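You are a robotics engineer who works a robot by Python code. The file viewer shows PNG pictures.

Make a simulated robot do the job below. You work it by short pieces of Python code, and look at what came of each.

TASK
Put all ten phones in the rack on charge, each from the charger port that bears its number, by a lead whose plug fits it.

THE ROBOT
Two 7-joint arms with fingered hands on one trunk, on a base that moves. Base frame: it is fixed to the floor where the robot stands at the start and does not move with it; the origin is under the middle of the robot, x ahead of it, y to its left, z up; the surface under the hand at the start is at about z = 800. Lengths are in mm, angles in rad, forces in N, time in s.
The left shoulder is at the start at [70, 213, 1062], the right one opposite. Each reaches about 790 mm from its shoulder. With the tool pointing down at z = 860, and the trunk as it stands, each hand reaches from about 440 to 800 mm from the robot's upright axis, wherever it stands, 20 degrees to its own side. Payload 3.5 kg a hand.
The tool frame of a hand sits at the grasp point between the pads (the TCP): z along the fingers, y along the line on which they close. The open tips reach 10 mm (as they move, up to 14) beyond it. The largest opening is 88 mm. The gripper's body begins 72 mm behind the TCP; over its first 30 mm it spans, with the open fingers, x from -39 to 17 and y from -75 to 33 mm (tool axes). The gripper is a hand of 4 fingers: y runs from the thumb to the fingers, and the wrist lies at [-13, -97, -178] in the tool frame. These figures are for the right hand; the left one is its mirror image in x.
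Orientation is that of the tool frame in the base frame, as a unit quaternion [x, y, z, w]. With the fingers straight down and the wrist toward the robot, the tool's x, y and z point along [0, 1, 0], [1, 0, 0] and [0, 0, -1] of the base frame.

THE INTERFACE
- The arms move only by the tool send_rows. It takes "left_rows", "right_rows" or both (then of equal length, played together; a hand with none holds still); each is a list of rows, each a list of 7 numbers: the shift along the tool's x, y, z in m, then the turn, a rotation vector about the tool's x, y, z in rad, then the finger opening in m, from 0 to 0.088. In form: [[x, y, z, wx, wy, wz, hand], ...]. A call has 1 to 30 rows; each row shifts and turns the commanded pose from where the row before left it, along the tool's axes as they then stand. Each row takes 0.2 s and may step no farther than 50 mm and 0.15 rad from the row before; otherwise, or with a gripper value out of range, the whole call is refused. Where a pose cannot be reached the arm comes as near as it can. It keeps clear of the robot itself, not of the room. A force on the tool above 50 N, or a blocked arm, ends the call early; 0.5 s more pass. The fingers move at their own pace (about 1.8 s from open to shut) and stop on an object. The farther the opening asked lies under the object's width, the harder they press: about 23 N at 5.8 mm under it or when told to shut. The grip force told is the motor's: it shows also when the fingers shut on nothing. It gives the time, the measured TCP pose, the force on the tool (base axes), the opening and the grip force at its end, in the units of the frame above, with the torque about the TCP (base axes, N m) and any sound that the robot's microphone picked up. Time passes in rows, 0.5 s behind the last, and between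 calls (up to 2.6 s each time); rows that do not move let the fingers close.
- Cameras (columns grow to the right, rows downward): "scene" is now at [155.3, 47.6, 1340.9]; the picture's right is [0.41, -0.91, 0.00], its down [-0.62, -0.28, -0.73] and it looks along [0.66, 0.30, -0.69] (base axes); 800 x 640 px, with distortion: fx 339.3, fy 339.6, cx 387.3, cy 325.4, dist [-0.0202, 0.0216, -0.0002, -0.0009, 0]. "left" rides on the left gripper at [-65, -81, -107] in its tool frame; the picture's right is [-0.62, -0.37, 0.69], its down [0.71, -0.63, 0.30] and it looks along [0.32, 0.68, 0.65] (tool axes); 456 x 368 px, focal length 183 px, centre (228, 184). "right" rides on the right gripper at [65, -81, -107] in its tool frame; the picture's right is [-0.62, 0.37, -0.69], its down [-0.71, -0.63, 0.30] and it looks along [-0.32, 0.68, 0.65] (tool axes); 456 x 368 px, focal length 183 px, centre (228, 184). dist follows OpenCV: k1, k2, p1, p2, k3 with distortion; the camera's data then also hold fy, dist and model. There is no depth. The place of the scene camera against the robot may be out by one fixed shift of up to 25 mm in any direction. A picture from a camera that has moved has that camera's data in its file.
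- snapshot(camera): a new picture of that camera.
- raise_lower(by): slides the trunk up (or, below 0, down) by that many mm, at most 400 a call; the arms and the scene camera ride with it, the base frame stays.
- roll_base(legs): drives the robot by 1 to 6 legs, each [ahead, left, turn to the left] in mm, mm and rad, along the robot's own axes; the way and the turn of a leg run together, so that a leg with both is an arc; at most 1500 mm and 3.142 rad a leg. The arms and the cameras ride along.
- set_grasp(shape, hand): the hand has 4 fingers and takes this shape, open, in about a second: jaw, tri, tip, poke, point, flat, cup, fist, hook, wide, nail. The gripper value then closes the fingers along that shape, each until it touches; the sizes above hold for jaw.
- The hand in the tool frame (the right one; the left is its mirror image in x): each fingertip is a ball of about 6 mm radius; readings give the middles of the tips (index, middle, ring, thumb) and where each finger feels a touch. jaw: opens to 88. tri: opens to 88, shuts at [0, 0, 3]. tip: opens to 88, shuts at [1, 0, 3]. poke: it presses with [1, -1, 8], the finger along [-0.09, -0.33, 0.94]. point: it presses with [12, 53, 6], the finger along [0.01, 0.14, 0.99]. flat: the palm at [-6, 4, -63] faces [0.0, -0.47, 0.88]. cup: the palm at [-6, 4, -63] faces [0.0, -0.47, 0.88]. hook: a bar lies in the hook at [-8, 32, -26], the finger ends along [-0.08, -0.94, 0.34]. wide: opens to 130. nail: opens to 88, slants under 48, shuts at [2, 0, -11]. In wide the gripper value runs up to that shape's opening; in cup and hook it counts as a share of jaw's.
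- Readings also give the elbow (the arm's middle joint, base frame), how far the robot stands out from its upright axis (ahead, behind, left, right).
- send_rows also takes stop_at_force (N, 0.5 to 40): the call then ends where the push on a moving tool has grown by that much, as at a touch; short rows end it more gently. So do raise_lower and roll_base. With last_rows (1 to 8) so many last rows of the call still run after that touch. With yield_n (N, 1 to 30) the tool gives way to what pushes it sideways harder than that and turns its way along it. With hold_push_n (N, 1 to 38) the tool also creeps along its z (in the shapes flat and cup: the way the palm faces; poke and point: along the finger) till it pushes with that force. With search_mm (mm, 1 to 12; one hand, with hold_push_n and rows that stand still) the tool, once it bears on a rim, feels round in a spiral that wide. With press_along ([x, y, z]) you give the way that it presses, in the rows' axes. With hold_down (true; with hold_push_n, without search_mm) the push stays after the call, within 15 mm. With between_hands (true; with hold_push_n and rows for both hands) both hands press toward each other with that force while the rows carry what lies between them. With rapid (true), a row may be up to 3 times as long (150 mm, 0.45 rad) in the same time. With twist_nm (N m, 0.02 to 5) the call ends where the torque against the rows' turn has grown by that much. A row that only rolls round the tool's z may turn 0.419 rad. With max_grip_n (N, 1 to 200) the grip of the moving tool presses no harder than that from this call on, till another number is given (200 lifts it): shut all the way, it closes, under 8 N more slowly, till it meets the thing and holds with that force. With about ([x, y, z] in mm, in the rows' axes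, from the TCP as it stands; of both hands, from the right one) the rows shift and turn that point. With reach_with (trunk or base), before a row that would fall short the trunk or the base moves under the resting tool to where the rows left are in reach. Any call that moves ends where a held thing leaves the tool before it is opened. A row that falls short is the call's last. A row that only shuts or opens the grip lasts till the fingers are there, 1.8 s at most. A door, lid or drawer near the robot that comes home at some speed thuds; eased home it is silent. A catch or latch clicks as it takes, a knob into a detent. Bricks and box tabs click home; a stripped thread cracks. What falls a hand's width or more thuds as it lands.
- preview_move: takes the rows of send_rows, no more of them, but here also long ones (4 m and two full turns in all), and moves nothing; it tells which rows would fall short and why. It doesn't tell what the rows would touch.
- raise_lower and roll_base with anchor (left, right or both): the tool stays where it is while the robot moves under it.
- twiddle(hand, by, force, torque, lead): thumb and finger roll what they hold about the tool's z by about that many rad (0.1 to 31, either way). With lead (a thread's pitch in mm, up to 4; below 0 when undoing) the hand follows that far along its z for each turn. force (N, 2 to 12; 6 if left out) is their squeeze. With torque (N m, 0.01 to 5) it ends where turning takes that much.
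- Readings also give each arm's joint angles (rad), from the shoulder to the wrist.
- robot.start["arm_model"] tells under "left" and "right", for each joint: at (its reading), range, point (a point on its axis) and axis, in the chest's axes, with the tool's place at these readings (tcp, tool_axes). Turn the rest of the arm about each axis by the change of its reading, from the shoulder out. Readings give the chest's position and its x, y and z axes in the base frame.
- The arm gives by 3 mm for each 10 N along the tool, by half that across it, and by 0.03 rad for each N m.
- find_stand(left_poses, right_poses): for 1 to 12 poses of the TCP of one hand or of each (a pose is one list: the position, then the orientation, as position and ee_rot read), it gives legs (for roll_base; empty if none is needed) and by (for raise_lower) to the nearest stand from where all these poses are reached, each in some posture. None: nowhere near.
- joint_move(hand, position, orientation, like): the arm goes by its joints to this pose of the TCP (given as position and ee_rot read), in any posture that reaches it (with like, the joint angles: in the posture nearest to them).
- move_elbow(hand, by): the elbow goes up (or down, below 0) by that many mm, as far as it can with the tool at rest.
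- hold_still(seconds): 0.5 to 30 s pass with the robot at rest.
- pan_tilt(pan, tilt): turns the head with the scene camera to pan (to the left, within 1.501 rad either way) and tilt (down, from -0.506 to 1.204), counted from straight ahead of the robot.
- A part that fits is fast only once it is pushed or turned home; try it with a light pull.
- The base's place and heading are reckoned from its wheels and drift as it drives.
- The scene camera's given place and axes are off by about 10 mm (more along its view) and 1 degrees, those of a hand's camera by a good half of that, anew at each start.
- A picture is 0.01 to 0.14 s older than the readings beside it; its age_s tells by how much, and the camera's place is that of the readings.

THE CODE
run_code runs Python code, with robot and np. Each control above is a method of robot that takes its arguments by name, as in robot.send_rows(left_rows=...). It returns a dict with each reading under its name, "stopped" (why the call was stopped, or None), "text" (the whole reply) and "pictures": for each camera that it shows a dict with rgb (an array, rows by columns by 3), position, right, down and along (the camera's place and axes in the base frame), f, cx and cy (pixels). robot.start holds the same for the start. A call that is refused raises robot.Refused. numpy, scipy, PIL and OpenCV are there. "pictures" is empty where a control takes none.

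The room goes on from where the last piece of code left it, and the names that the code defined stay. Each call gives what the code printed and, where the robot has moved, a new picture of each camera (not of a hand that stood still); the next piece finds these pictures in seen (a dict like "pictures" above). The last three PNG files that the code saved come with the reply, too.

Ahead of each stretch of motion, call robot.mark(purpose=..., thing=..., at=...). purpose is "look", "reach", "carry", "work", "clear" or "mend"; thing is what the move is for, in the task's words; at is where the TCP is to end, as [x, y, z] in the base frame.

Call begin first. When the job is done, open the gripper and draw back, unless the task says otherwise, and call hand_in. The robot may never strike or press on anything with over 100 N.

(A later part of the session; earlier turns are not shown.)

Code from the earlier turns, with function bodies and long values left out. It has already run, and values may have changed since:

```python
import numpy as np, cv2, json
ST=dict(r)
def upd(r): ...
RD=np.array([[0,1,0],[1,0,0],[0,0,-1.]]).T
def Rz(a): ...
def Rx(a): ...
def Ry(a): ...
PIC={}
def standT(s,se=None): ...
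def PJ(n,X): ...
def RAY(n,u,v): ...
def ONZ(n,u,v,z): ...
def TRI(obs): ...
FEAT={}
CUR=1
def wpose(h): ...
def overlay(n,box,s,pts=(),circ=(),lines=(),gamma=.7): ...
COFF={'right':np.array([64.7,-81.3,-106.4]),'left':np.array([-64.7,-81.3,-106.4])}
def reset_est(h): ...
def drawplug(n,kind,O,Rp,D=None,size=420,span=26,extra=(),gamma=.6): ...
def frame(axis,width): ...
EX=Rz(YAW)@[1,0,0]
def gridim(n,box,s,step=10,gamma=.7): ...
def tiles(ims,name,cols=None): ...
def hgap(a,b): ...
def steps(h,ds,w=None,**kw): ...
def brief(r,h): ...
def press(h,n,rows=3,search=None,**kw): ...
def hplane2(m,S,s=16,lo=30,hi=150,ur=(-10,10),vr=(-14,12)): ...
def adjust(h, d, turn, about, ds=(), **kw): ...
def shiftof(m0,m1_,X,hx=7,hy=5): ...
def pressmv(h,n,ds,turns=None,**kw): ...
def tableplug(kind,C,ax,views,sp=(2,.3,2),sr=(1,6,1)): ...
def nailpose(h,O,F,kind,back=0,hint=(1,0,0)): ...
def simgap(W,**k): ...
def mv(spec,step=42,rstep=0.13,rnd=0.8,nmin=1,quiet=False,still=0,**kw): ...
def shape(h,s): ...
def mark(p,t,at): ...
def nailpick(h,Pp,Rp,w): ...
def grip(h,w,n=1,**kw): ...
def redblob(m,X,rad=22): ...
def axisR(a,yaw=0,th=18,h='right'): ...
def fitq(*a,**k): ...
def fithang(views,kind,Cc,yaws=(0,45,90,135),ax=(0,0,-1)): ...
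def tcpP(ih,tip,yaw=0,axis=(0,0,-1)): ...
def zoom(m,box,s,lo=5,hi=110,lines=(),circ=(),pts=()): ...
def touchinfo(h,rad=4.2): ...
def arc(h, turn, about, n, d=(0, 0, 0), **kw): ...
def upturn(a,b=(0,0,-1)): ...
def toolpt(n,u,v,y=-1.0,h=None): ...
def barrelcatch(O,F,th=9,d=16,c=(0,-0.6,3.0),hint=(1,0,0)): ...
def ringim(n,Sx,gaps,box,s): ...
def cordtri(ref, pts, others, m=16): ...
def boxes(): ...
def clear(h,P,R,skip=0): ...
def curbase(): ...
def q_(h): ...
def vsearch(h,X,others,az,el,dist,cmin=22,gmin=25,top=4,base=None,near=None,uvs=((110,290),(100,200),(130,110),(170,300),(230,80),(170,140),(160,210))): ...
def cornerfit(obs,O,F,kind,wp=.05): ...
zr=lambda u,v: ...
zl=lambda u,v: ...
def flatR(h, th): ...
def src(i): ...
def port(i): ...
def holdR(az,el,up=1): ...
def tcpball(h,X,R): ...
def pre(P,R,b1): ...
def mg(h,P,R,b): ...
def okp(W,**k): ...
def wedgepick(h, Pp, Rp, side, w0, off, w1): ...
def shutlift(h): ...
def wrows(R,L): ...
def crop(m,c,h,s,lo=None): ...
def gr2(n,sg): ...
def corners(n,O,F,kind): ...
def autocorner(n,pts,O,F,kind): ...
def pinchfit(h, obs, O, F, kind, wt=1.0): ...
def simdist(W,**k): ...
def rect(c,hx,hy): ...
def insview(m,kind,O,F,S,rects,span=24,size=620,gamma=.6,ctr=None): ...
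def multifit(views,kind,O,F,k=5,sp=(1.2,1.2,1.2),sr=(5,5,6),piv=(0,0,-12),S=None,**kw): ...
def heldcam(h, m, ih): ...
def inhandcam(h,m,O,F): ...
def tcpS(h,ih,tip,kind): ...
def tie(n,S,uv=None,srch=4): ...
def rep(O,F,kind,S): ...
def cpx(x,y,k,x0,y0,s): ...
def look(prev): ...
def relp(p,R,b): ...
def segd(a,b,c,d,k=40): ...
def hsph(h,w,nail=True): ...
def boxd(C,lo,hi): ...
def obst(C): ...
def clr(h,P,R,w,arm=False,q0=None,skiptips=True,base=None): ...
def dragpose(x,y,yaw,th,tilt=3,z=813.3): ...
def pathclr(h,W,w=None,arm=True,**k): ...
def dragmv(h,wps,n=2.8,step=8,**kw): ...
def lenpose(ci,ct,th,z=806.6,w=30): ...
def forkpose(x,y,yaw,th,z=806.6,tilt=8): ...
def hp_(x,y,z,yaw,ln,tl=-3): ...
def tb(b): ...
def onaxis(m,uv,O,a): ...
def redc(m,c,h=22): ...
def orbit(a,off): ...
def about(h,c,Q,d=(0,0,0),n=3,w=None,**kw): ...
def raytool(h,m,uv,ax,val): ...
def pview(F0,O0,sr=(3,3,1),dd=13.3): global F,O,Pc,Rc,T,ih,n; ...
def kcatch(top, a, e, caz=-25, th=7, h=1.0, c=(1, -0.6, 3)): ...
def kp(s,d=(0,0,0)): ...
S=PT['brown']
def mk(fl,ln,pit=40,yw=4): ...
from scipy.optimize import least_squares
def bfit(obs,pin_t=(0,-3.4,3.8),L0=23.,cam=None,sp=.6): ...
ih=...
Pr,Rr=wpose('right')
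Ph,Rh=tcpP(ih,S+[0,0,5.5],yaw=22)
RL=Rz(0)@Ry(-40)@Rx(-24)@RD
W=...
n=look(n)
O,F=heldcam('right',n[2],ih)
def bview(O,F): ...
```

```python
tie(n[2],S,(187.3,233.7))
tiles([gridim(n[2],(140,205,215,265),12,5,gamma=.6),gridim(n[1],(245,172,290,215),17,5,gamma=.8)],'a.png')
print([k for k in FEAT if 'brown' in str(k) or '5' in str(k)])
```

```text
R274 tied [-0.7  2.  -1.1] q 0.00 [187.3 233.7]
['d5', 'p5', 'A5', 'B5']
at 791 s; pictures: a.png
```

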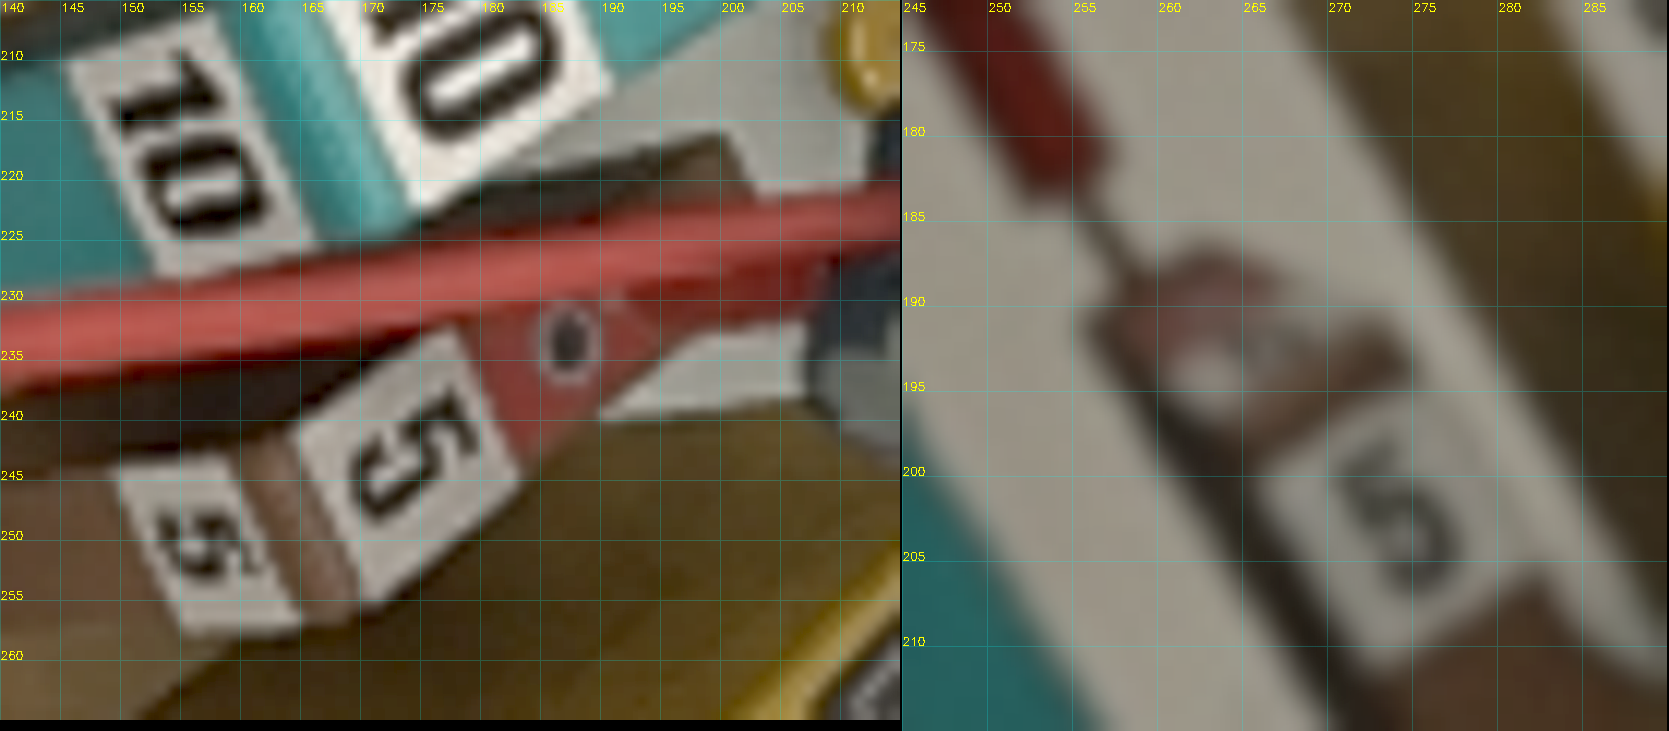

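```python
tl=[ONZ(n[2],*p,S[2]) for p in[(164.3,240.8),(170.7,255.7),(183.5,245),(177.7,232)]];print(np.round(np.array(tl)-S,1))
fr=[(158.7,243),(165,257),(155,257.8),(149,244)];fl=[(265.8,200.2),(275.5,195.2),(282.2,206),(273,211.8)]
X=np.array([TRI({n[2]:p,n[1]:q}) for p,q in zip(fr,fl)]);print((X-S).round(1),[(PJ(n[1],x)-q).round(1) for x,q in zip(X,fl)])
def onx(m,uv,x):
    o,d=RAY(m,*uv);return o+d*((x-(o-S)@EX)/(d@EX))
for xx in(-28,-29,-30,-31):
    X=np.array([onx(n[2],p,xx) for p in fr]);print(xx,(X-S).round(1).tolist(),np.mean([PJ(n[1],x)-q for x,q in zip(X,fl)],0).round(1))
```

```text
[[-23.    6.3   0. ]
 [-23.2  -7.1   0. ]
 [ -8.3  -6.4   0. ]
 [ -8.5   6.3   0. ]]
[[-26.2   5.6  -3.3]
 [-25.6  -6.9  -4.4]
 [-26.4  -6.8 -18.4]
 [-26.    5.5 -18.7]] [array([-0.6,  0.6]), array([-0.2,  0.2]), array([-0.2,  0.2]), array([-0.7,  0.6])]
-28 [[-28.2, 7.4, 0.3], [-27.9, -5.1, -0.2], [-27.9, -5.5, -15.4], [-28.2, 7.5, -14.4]] [-3.  -1.2]
-29 [[-29.2, 7.9, 2.2], [-28.9, -4.5, 1.7], [-28.9, -4.9, -13.3], [-29.2, 8.0, -12.3]] [-4.2 -2.3]
-30 [[-30.2, 8.3, 4.0], [-29.9, -3.8, 3.6], [-29.9, -4.2, -11.2], [-30.2, 8.5, -10.3]] [-5.3 -3.3]
-31 [[-31.2, 8.8, 5.9], [-30.9, -3.2, 5.5], [-30.9, -3.6, -9.1], [-31.2, 8.9, -8.2]] [-6.4 -4.4]
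at 791 s; pictures: none, as the robot has not moved
```

```python
o,d=RAY(n[1],263.1,191.1);d=d/np.linalg.norm(d);v=S-(o+d*((S-o)@d));Rs,ts=standT(CUR);PIC[n[1]]['e']=PIC[n[1]]['e'].copy();PIC[n[1]]['e'][:3]+=PIC[n[1]]['R'].T@Rs.T@v;print(v,PJ(n[1],S))
O,F,ih=bfit([(n[2],9.3,(190.0,228.8),.4),(n[2],0,(195.5,228.0),.5),(n[1],0,(254.6,182.3),.35),(n[1],-16,(248.1,171),.4),(n[1],7,(258.0,187.3),.5)],L0=24.5,sp=1.)
bview(O,F)
tiles([overlay('R273',(180,215,220,245),18,gamma=.5),overlay(n[2],(180,215,220,245),18,gamma=.5)],'b.png')
```

```text
[ 0.06  1.06 -0.25] [263.1 191.1]
x [ 0.13 -0.06  0.11 -1.07 -1.74] res [ 0.1 -1.1 -1.7 -0.8  1.1  2.7  0.2 -0.3  1.  -0.8  1.  -1.2  0.5]
axis tool [ 0.13 -0.06  0.99] world tilt [-1.7  1. ] tip-S [0.4 3.7 5.1]
left box0 [238 162] S px [263.1 191.1] [187.3 233.7]
at 791 s; pictures: a.png, b.png
```

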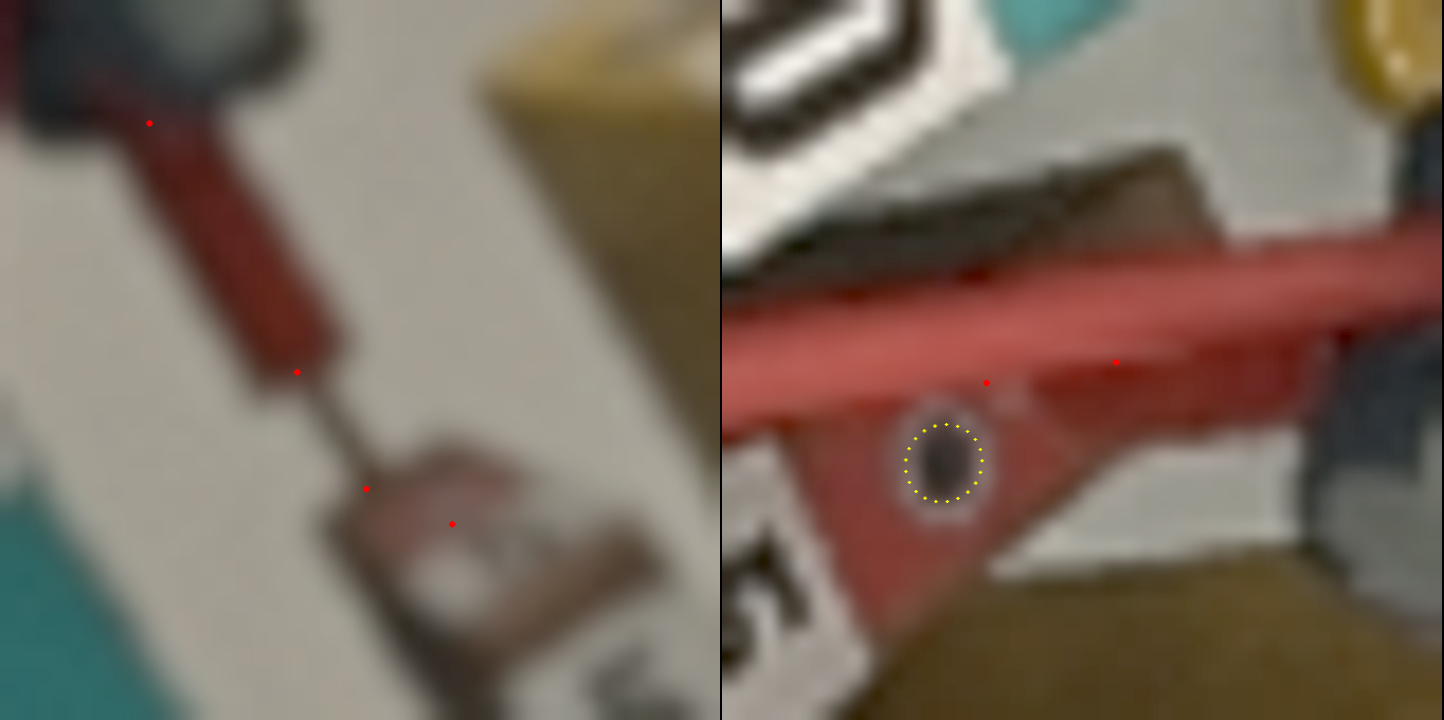

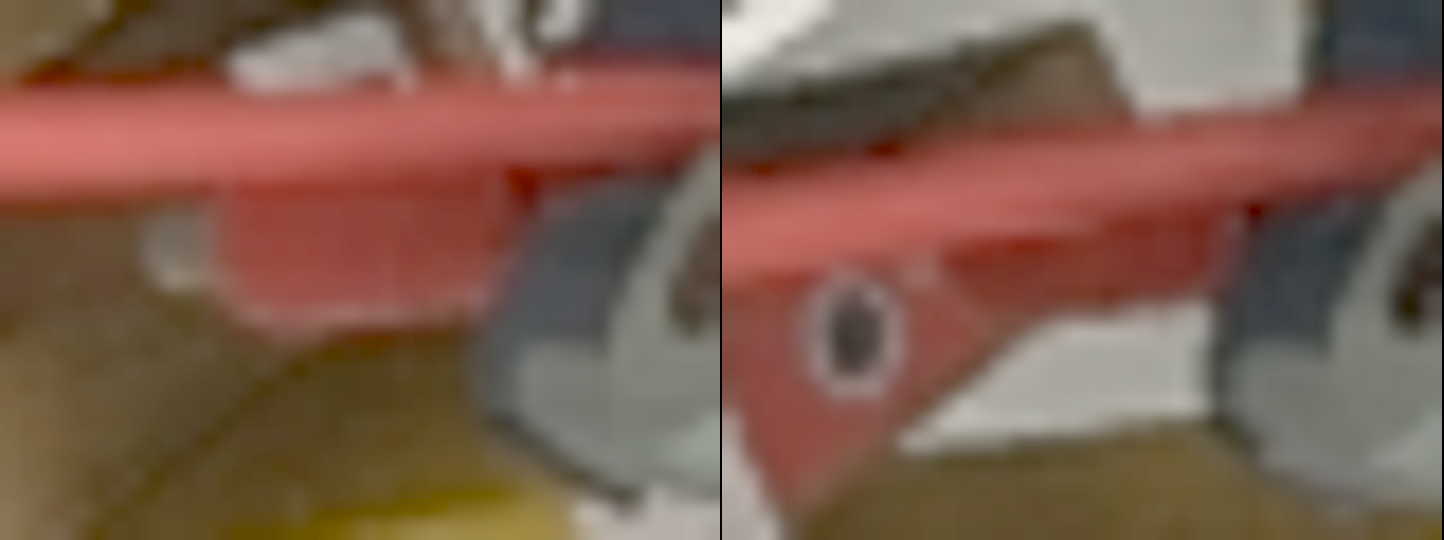

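```python
mark('work','red lead into phone 5',wpose('right')[0]+[-.7,-3.7,-14])
steps('right',[[-.4,-2.2,-.8],[-.3,-1.5,-1.6],[0,0,0],[0,0,0]],max_grip_n=4.5)
n=look(n);print(ST['right_fingertips'],[l for l in ST['text'].split('\n') if 'touch' in l])
O,F=heldcam('right',n[2],ih);print(O+9.3*F[:,2]-S);bview(O,F)
```

```text
right [694.9 378.3 963.7] F [-1.1, 0.2, 0.2] w 0.0 g 2.9 t 791.4  ['right_mean force: [-1.17, 0.31, -0.45]', 'right_touch: [[0.9, -1.4, 4.4], -, -, [-0.8, -6.6, 4.0]]']
   moved [-0.14 -2.95 -2.35]
snap ['S209', 'L271', 'R275']
{'S209': (16, array([0., 0., 0., 0., 0., 0.])), 'L271': (2, array([0., 0., 0., 0., 0., 0.])), 'R275': (0, array([0., 0., 0., 0., 0., 0.]))}
[[1.8, 2.4, 3.3], [-6.2, -2.7, -45.5], [-20.8, -5.4, -51.9], [-1.4, -9.3, 3.9]] ['right_touch: [[0.9, -1.4, 4.4], -, -, [-0.8, -6.6, 4.0]]']
[0.27 1.07 2.25]
left box0 [238 162] S px [263.1 191.1] [188.3 230.7]
at 791 s; pictures: scene, right, a.png
```

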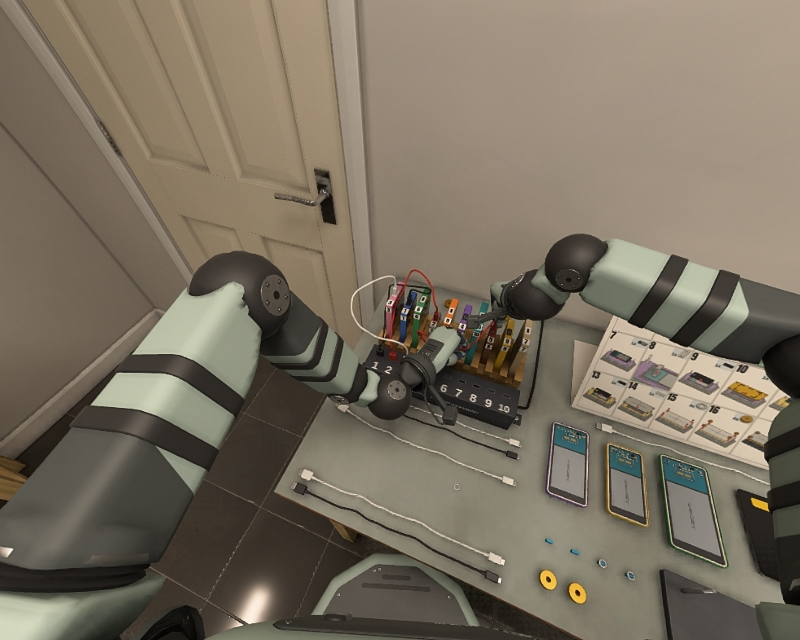

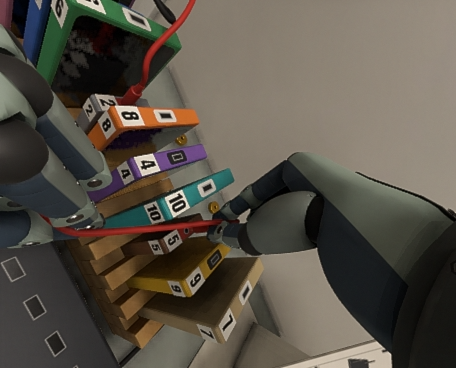

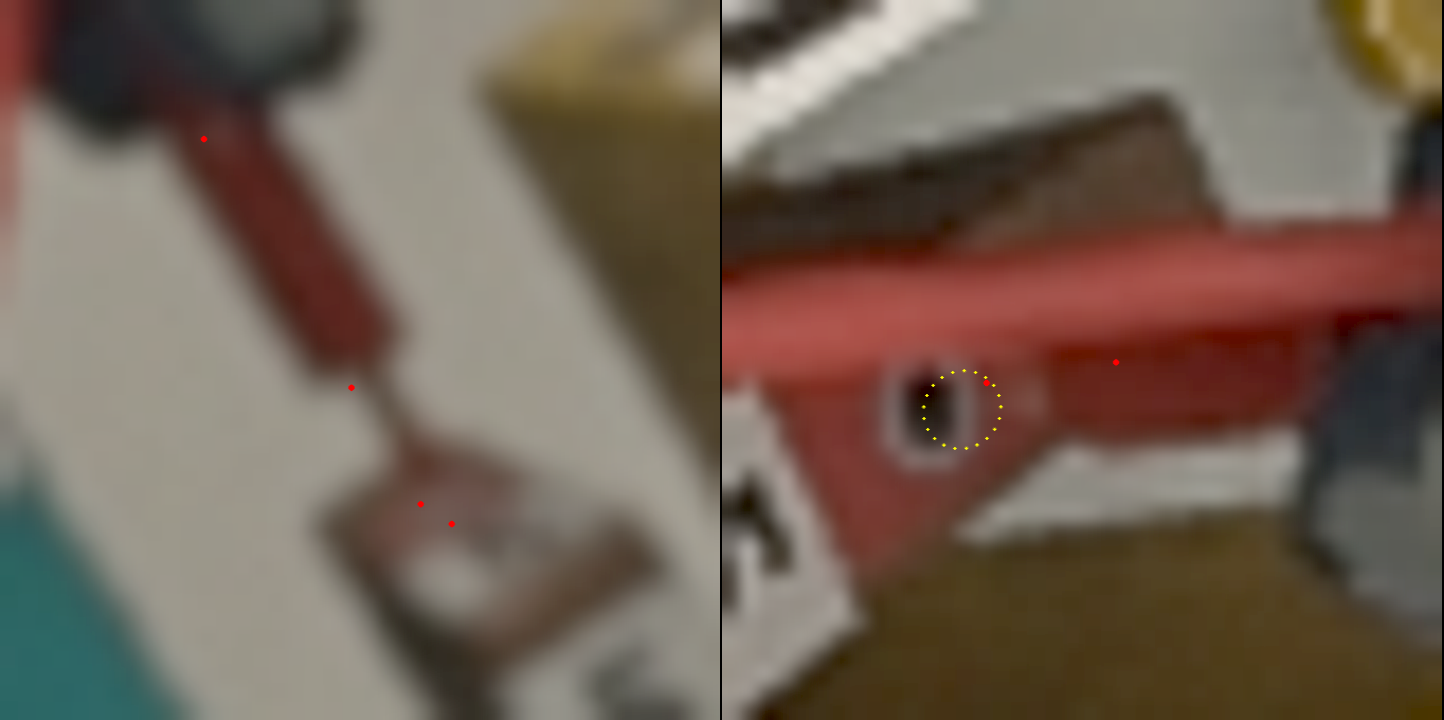

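```python
Pl,Rl=wpose('left');print(clr('left',Pl+[6,-3,5],Rl,0),hgap(('left',Pl+[6,-3,5],Rl),('right',wpose('right')[0]-[0,0,14],wpose('right')[1])))
steps('left',[[3,-1.5,2.5],[3,-1.5,2.5],[0,0,0],[0,0,0]])
n=look(n);print(ST['right_fingertips'],[l for l in ST['text'].split('\n') if 'touch' in l or 'force' in l])
O,F=heldcam('right',n[2],ih);print(O+9.3*F[:,2]-S);bview(O,F)
tiles([gridim(n[2],(160,210,215,260),14,5,gamma=.6),gridim(n[1],(242,165,292,220),13,5,gamma=.8)],'b.png')
```

```text
(11, {'phones': (11, 1)}, None) 5.5336241390420255
left [625.5 413.9 942.4] F [-0.4, 0.1, -0.1] w 0.0 g 4.9 t 792.3  ['left_mean force: [0.04, -0.22, 0.03]']
   moved [ 5.95 -3.23  4.54]
snap ['S210', 'L272', 'R276']
{'S210': (14, array([0., 0., 0., 0., 0., 0.])), 'L272': (2, array([0., 0., 0., 0., 0., 0.])), 'R276': (0, array([0., 0., 0., 0., 0., 0.]))}
[[1.8, 2.4, 3.3], [-6.2, -2.7, -45.5], [-20.8, -5.4, -51.9], [-2.7, -9.1, 3.9]] ['left_contact_force: [-0.4, 0.1, -0.1]', 'left_mean force: [0.04, -0.22, 0.03]', 'left_grip_force: 4.9', 'right_contact_force: [-0.2, -0.9, 0.1]', 'right_mean force: [-0.05, 0.02, 0.18]', 'right_grip_force: 3.1', 'right_touch: [[1.4, -0.9, 3.1], -, -, [-1.2, -5.4, 3.6]]']
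[0.26 1.08 2.25]
left box0 [238 168] S px [263.8 196.6] [188.3 230.7]
at 792 s; pictures: scene, left, a.png, b.png
```

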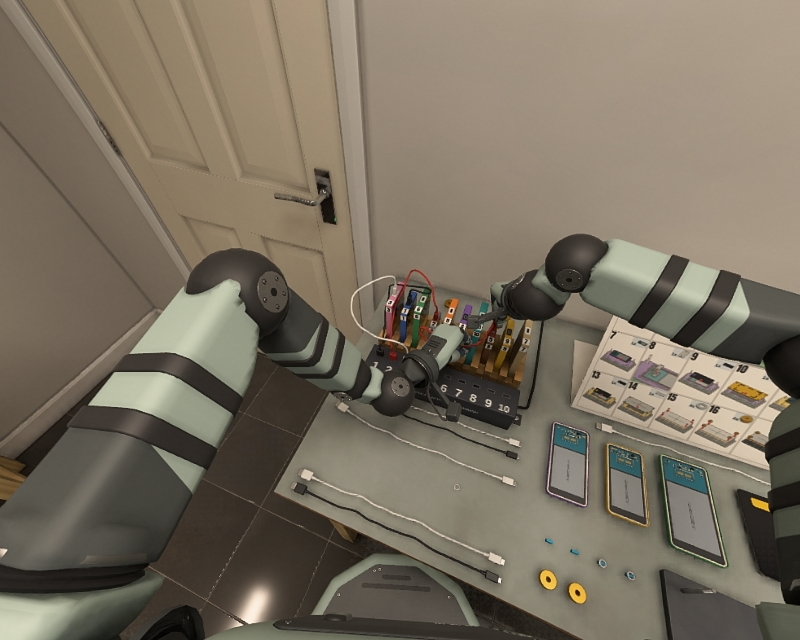

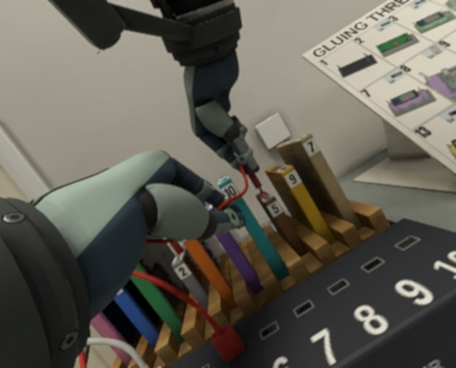

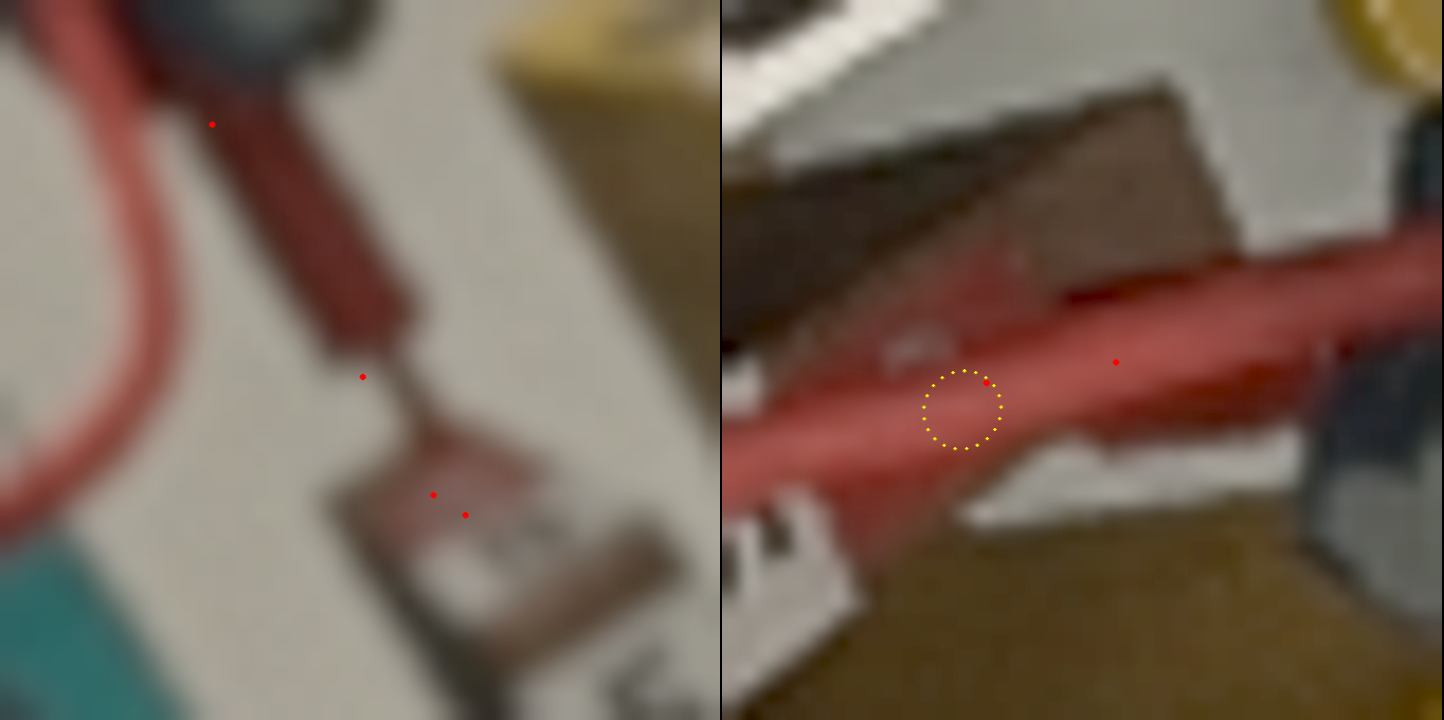

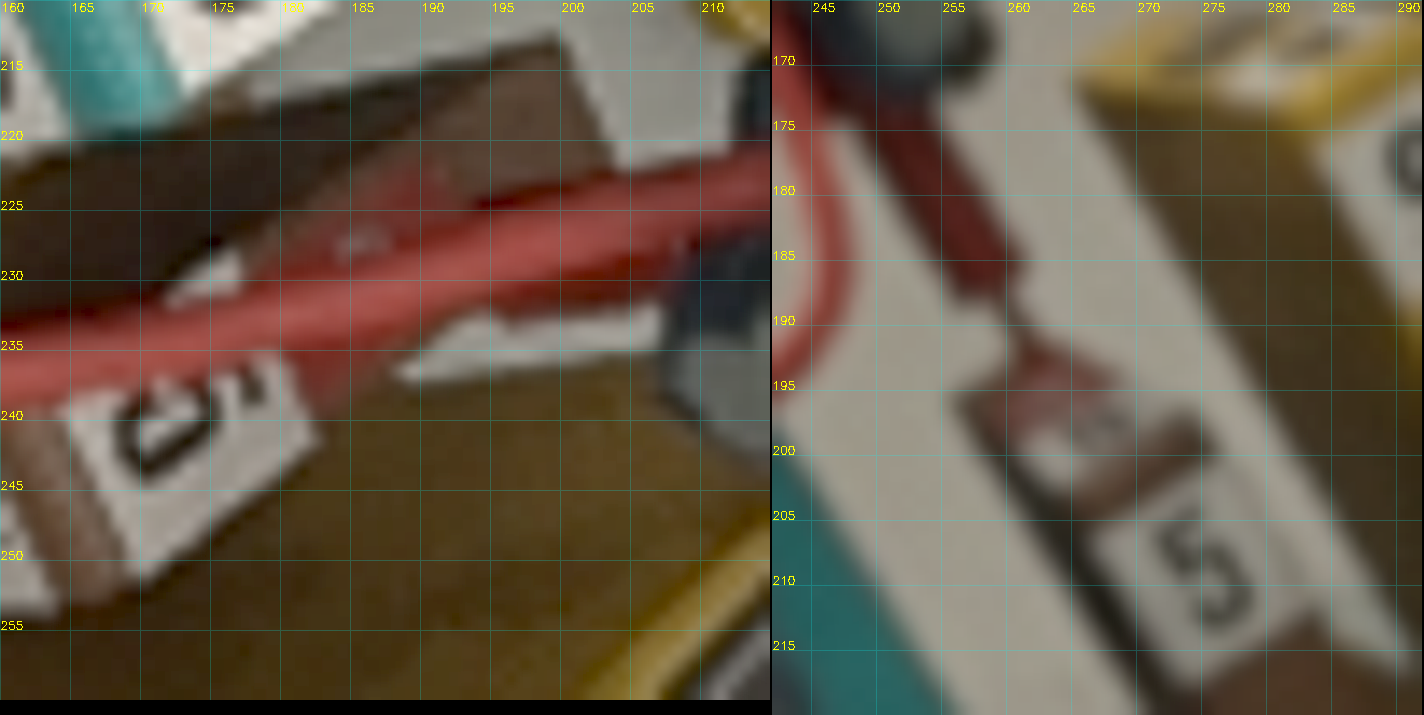

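```python
tie(n[2],S,(186.5,230.1))
O,F,ih=bfit([(n[2],9.3,(191.3,229.2),.5),(n[2],0,(196.8,228.3),.5),(n[1],0,(258.3,186.7),.35),(n[1],-15,(252.1,175.3),.4),(n[1],6,(260.9,191.2),.5)],L0=23.5,sp=1.3)
bview(O,F)
for z in(0,1,2,3,4,5): print(z,(ONZ(n[2],191.3,229.2,S[2]+z)-S).round(1))
```

```text
R276 tied [ 0.8 -1.2  1. ] q 0.00 [186.5 230.1]
x [ 0.14 -0.05  0.04 -1.48 -2.21] res [ 0.  -1.1 -1.7 -1.4  0.4  2.1  0.1 -0.2 -0.  -0.4  1.6 -0.4 -0.5]
axis tool [ 0.13 -0.05  0.99] world tilt [-1.2  1.5] tip-S [ 1.1 -0.4  4.3]
left box0 [238 168] S px [263.8 196.6] [186.5 230.1]
0 [ 5.3 -1.9  0. ]
1 [ 4.5 -1.6  1. ]
2 [ 3.7 -1.3  2. ]
3 [ 2.9 -1.   3. ]
4 [ 2.1 -0.7  4. ]
5 [ 1.3 -0.4  5. ]
at 792 s; pictures: a.png
```

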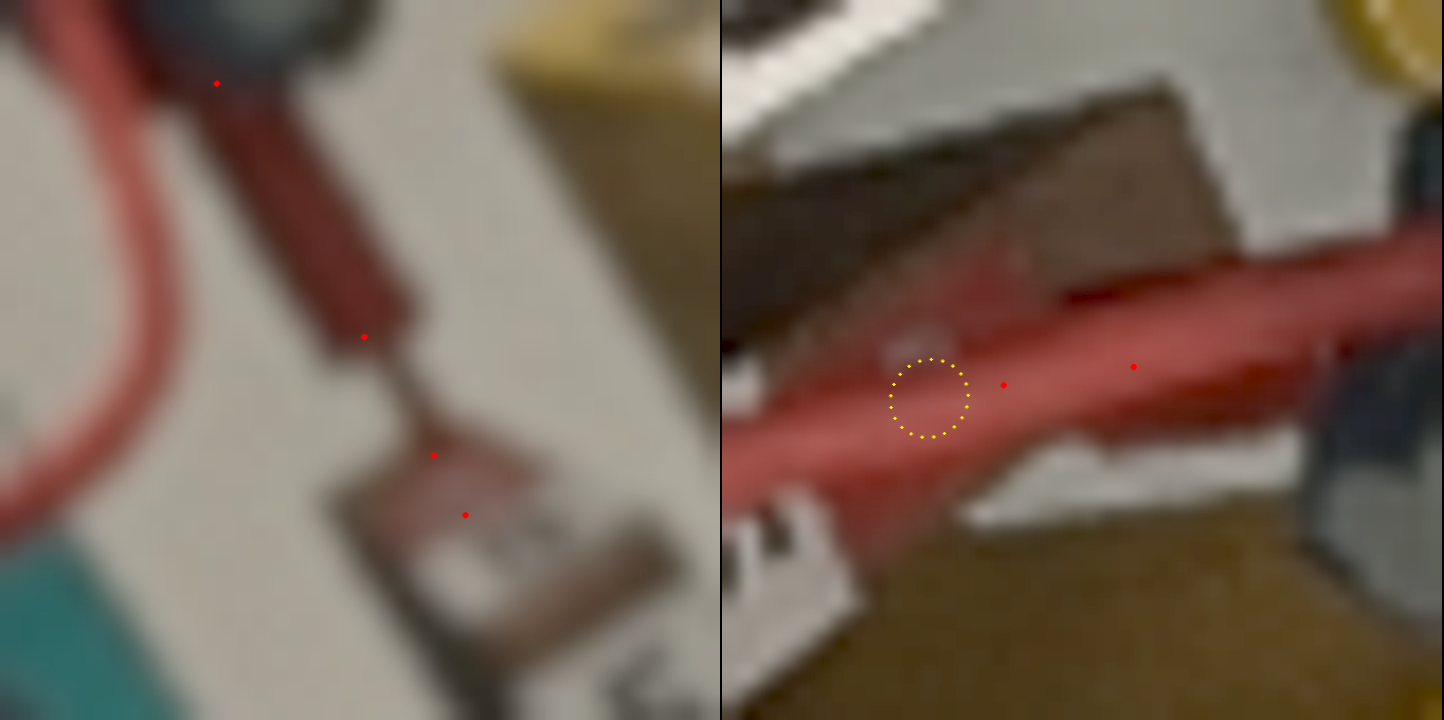

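```python
Pl,Rl=wpose('left');Pr,Rr=wpose('right')
r=upd(robot.send_rows(left_rows=wrows(Rl,[([-.5,2.5,-2.5],0),([-.5,2.5,-2.5],0),([0,0,0],0),([0,0,0],0)]),right_rows=wrows(Rr,[([-.7,.3,-1],0),([-.6,.2,-1],0),([0,0,0],0),([0,0,0],0)])))
for h in('left','right'): reset_est(h);brief(r,h)
n=look(n)
O,F=heldcam('right',n[2],ih);print(O+9.3*F[:,2]-S);bview(O,F)
tiles([gridim(n[2],(160,210,215,260),14,5,gamma=.6),gridim(n[1],(242,160,292,215),13,5,gamma=.8)],'b.png')
```

```text
left [626.1 419.6 939.1] F [0.1, 0.2, -0.3] w 0.0 g 4.7 t 793.2  ['left_mean force: [0.26, -0.31, 0.08]']
right [693.9 377.6 960.5] F [-0.9, -0.4, 0.5] w 0.0 g 2.7 t 793.2  ['right_mean force: [-0.15, -0.44, 0.72]', 'right_touch: [[0.7, -0.8, 3.6], -, -, [-1.0, -5.4, 4.1]]']
snap ['S211', 'L273', 'R277']
{'S211': (14, array([0., 0., 0., 0., 0., 0.])), 'L273': (2, array([0., 0., 0., 0., 0., 0.])), 'R277': (0, array([0., 0., 0., 0., 0., 0.]))}
[ 0.5  -1.61  2.01]
left box0 [240 163] S px [266.  191.6] [188.1 228.3]
at 793 s; pictures: scene, left, a.png, b.png
```

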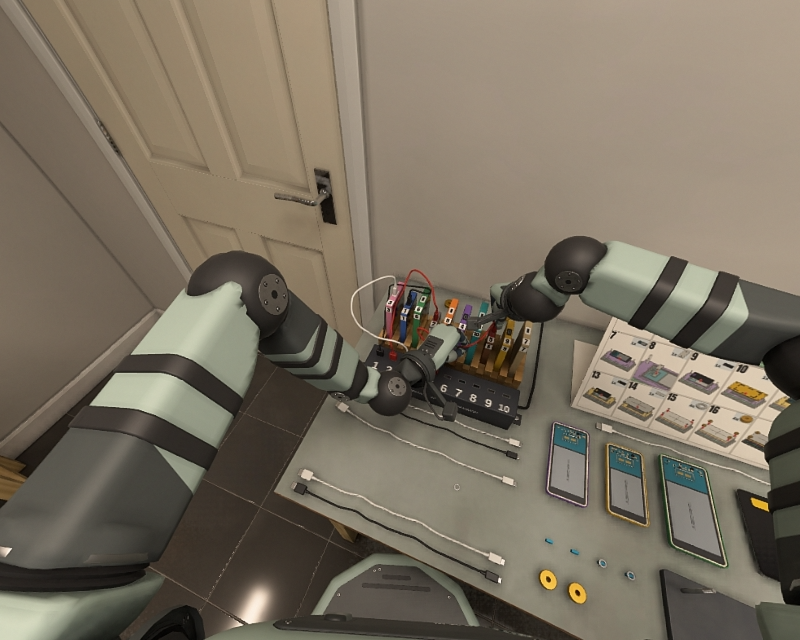

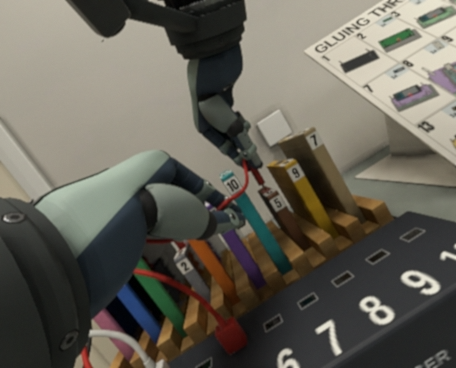

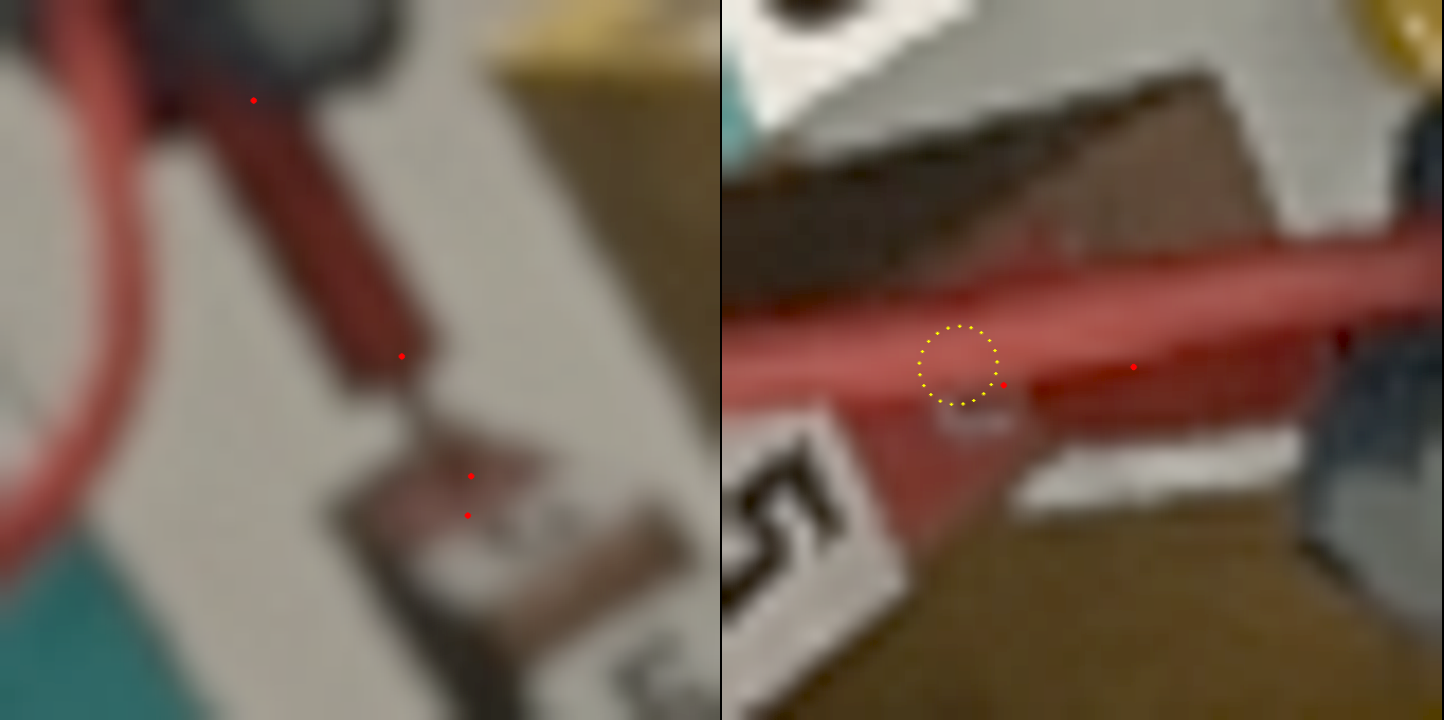

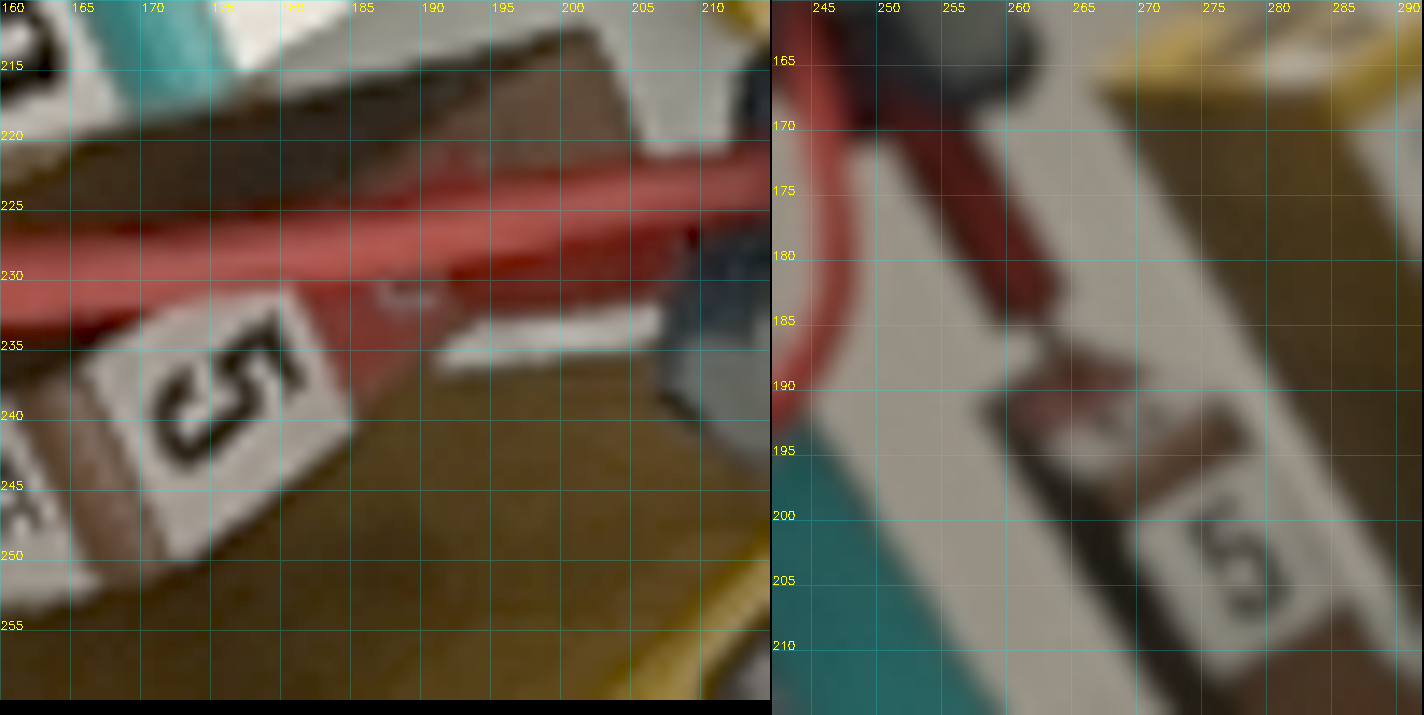

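```python
def tie2(m,uv):
    o,d=RAY(m,*uv);d=d/np.linalg.norm(d);v=S-(o+d*((S-o)@d));Rs,ts=standT(CUR);PIC[m]['e']=PIC[m]['e'].copy();PIC[m]['e'][:3]+=PIC[m]['R'].T@Rs.T@v;print(m,v.round(1))
tie2(n[2],(189.2,229.1));tie2(n[1],(266.3,191.6))
O,F,ih=bfit([(n[2],9.3,(190.5,228.8),.6),(n[2],0,(196.1,227.9),.5),(n[1],0,(261.5,183.7),.35),(n[1],-16,(254.7,171),.4)],L0=23.8,sp=1.3)
print(O-S)
```

```text
R277 [-0.3  1.1 -0.6]
L273 [0.1 0.3 0.2]
x [ 0.18 -0.1  -0.97 -1.23 -1.86] res [-1.2 -0.9 -1.4 -1.7  0.3  2.2 -0.  -0.3 -0.2  0.2  2. ]
axis tool [ 0.18 -0.09  0.98] world tilt [-4.4  2.9] tip-S [-1.5  0.6  2.3]
[-0.73  0.14 11.53]
at 793 s; pictures: none, as the robot has not moved
```

```python
steps('right',[[0,0,-.8]]*5+[[0,0,0]]*2,stop_at_force=2.0,max_grip_n=4.5)
n=look(n);print(ST['right_fingertips'],[l for l in ST['text'].split('\n') if 'touch' in l or 'force' in l])
tiles([gridim(n[2],(160,210,215,260),14,5,gamma=.6),gridim(n[1],(242,160,292,215),13,5,gamma=.8)],'b.png')
```

```text
right [694.6 377.8 961.2] F [-0.3, 0.2, -0.5] w 0.0 g 3.5 t 794.9 stopped in row 6 (right hand): the force on the tool changed by as muc ['right_touch: [[1.2, -1.2, 4.5], -, -, [-2.0, -5.6, 4.1]]']
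   moved [0.38 0.28 0.32]
snap ['S212', 'L274', 'R278']
{'S212': (14, array([0., 0., 0., 0., 0., 0.])), 'L274': (2, array([0., 0., 0., 0., 0., 0.])), 'R278': (0, array([0., 0., 0., 0., 0., 0.]))}
[[1.8, 2.4, 3.3], [-6.2, -2.7, -45.5], [-20.8, -5.4, -51.9], [-2.7, -9.1, 3.9]] ['left_contact_force: [1.0, 0.1, 0.1]', 'left_grip_force: 4.5', 'right_contact_force: [-0.3, 0.2, -0.5]', 'right_grip_force: 3.5', 'right_touch: [[1.2, -1.2, 4.5], -, -, [-2.0, -5.6, 4.1]]', "stopped in row 6 (right hand): the force on the tool changed by as much as was asked; the commanded pose now lies on the row's line, as far along as the tool got"]
at 795 s; pictures: scene, b.png
```

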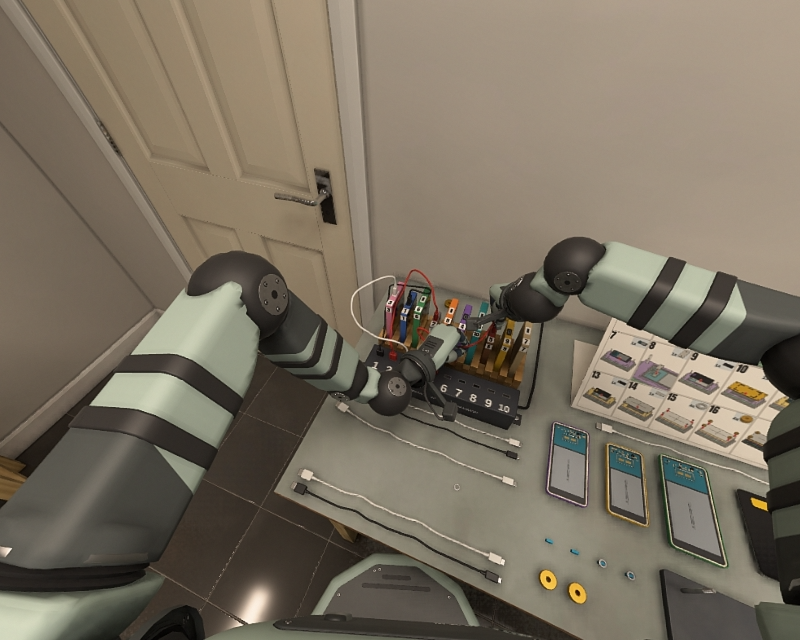

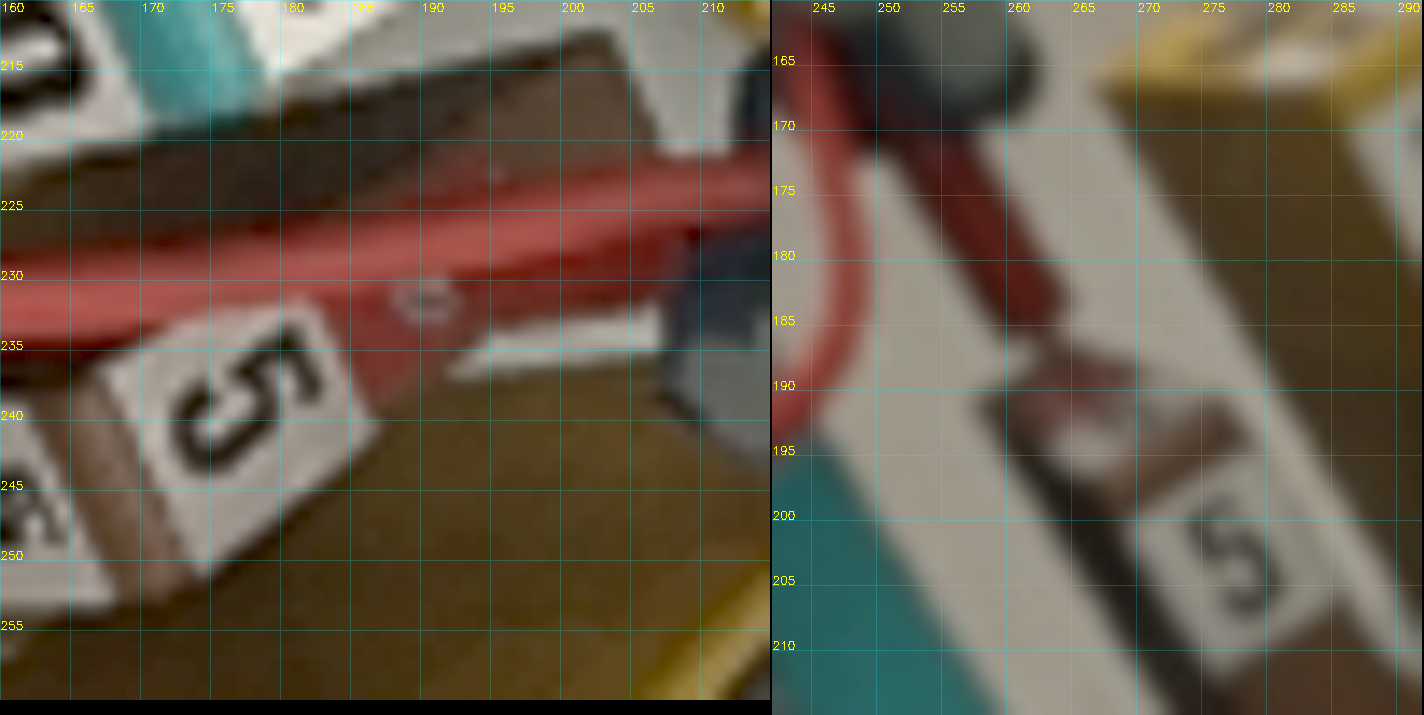

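```python
steps('right',[[.45,-.8,0],[0,0,0]],max_grip_n=4.5)
press('right',3.5,rows=6,max_grip_n=4.5)
n=look(n);print(ST['right_fingertips'],[l for l in ST['text'].split('\n') if 'touch' in l or 'force' in l])
def bv2():
    tiles([gridim(n[2],(165,210,220,260),14,5,gamma=.6),gridim(n[1],(242,160,292,215),13,5,gamma=.8)],'b.png')
bv2()
```

```text
right [694.  376.4 960.1] F [-0.2, 0.0, 0.0] w 0.0 g 2.7 t 795.3  ['right_touch: [[1.7, -0.5, 4.5], -, -, [-1.9, -5.5, 3.6]]']
   moved [-0.37 -1.61 -0.47]
right [693.9 377.1 958.3] F [-0.8, -0.5, 2.9] w 0.0 g 4.4 t 797.0  ['right_mean force: [-0.29, -0.16, 3.02]', 'right_touch: [[1.1, -0.2, 3.1], -, -, [-1.1, -6.1, 4.7]]']
   moved [-0.09  0.7  -1.8 ]
snap ['S213', 'L275', 'R279']
{'S213': (14, array([0., 0., 0., 0., 0., 0.])), 'L275': (2, array([0., 0., 0., 0., 0., 0.])), 'R279': (0, array([0., 0., 0., 0., 0., 0.]))}
[[0.8, 2.1, 2.8], [-7.3, -1.5, -47.3], [-20.8, -5.4, -51.9], [-2.7, -9.1, 3.9]] ['left_contact_force: [-0.7, 0.0, 0.0]', 'left_mean force: [-0.02, 0.06, 0.11]', 'left_grip_force: 4.7', 'right_contact_force: [-0.8, -0.5, 2.9]', 'right_mean force: [-0.29, -0.16, 3.02]', 'right_grip_force: 4.4', 'right_touch: [[1.1, -0.2, 3.1], -, -, [-1.1, -6.1, 4.7]]']
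at 797 s; pictures: scene, b.png
```

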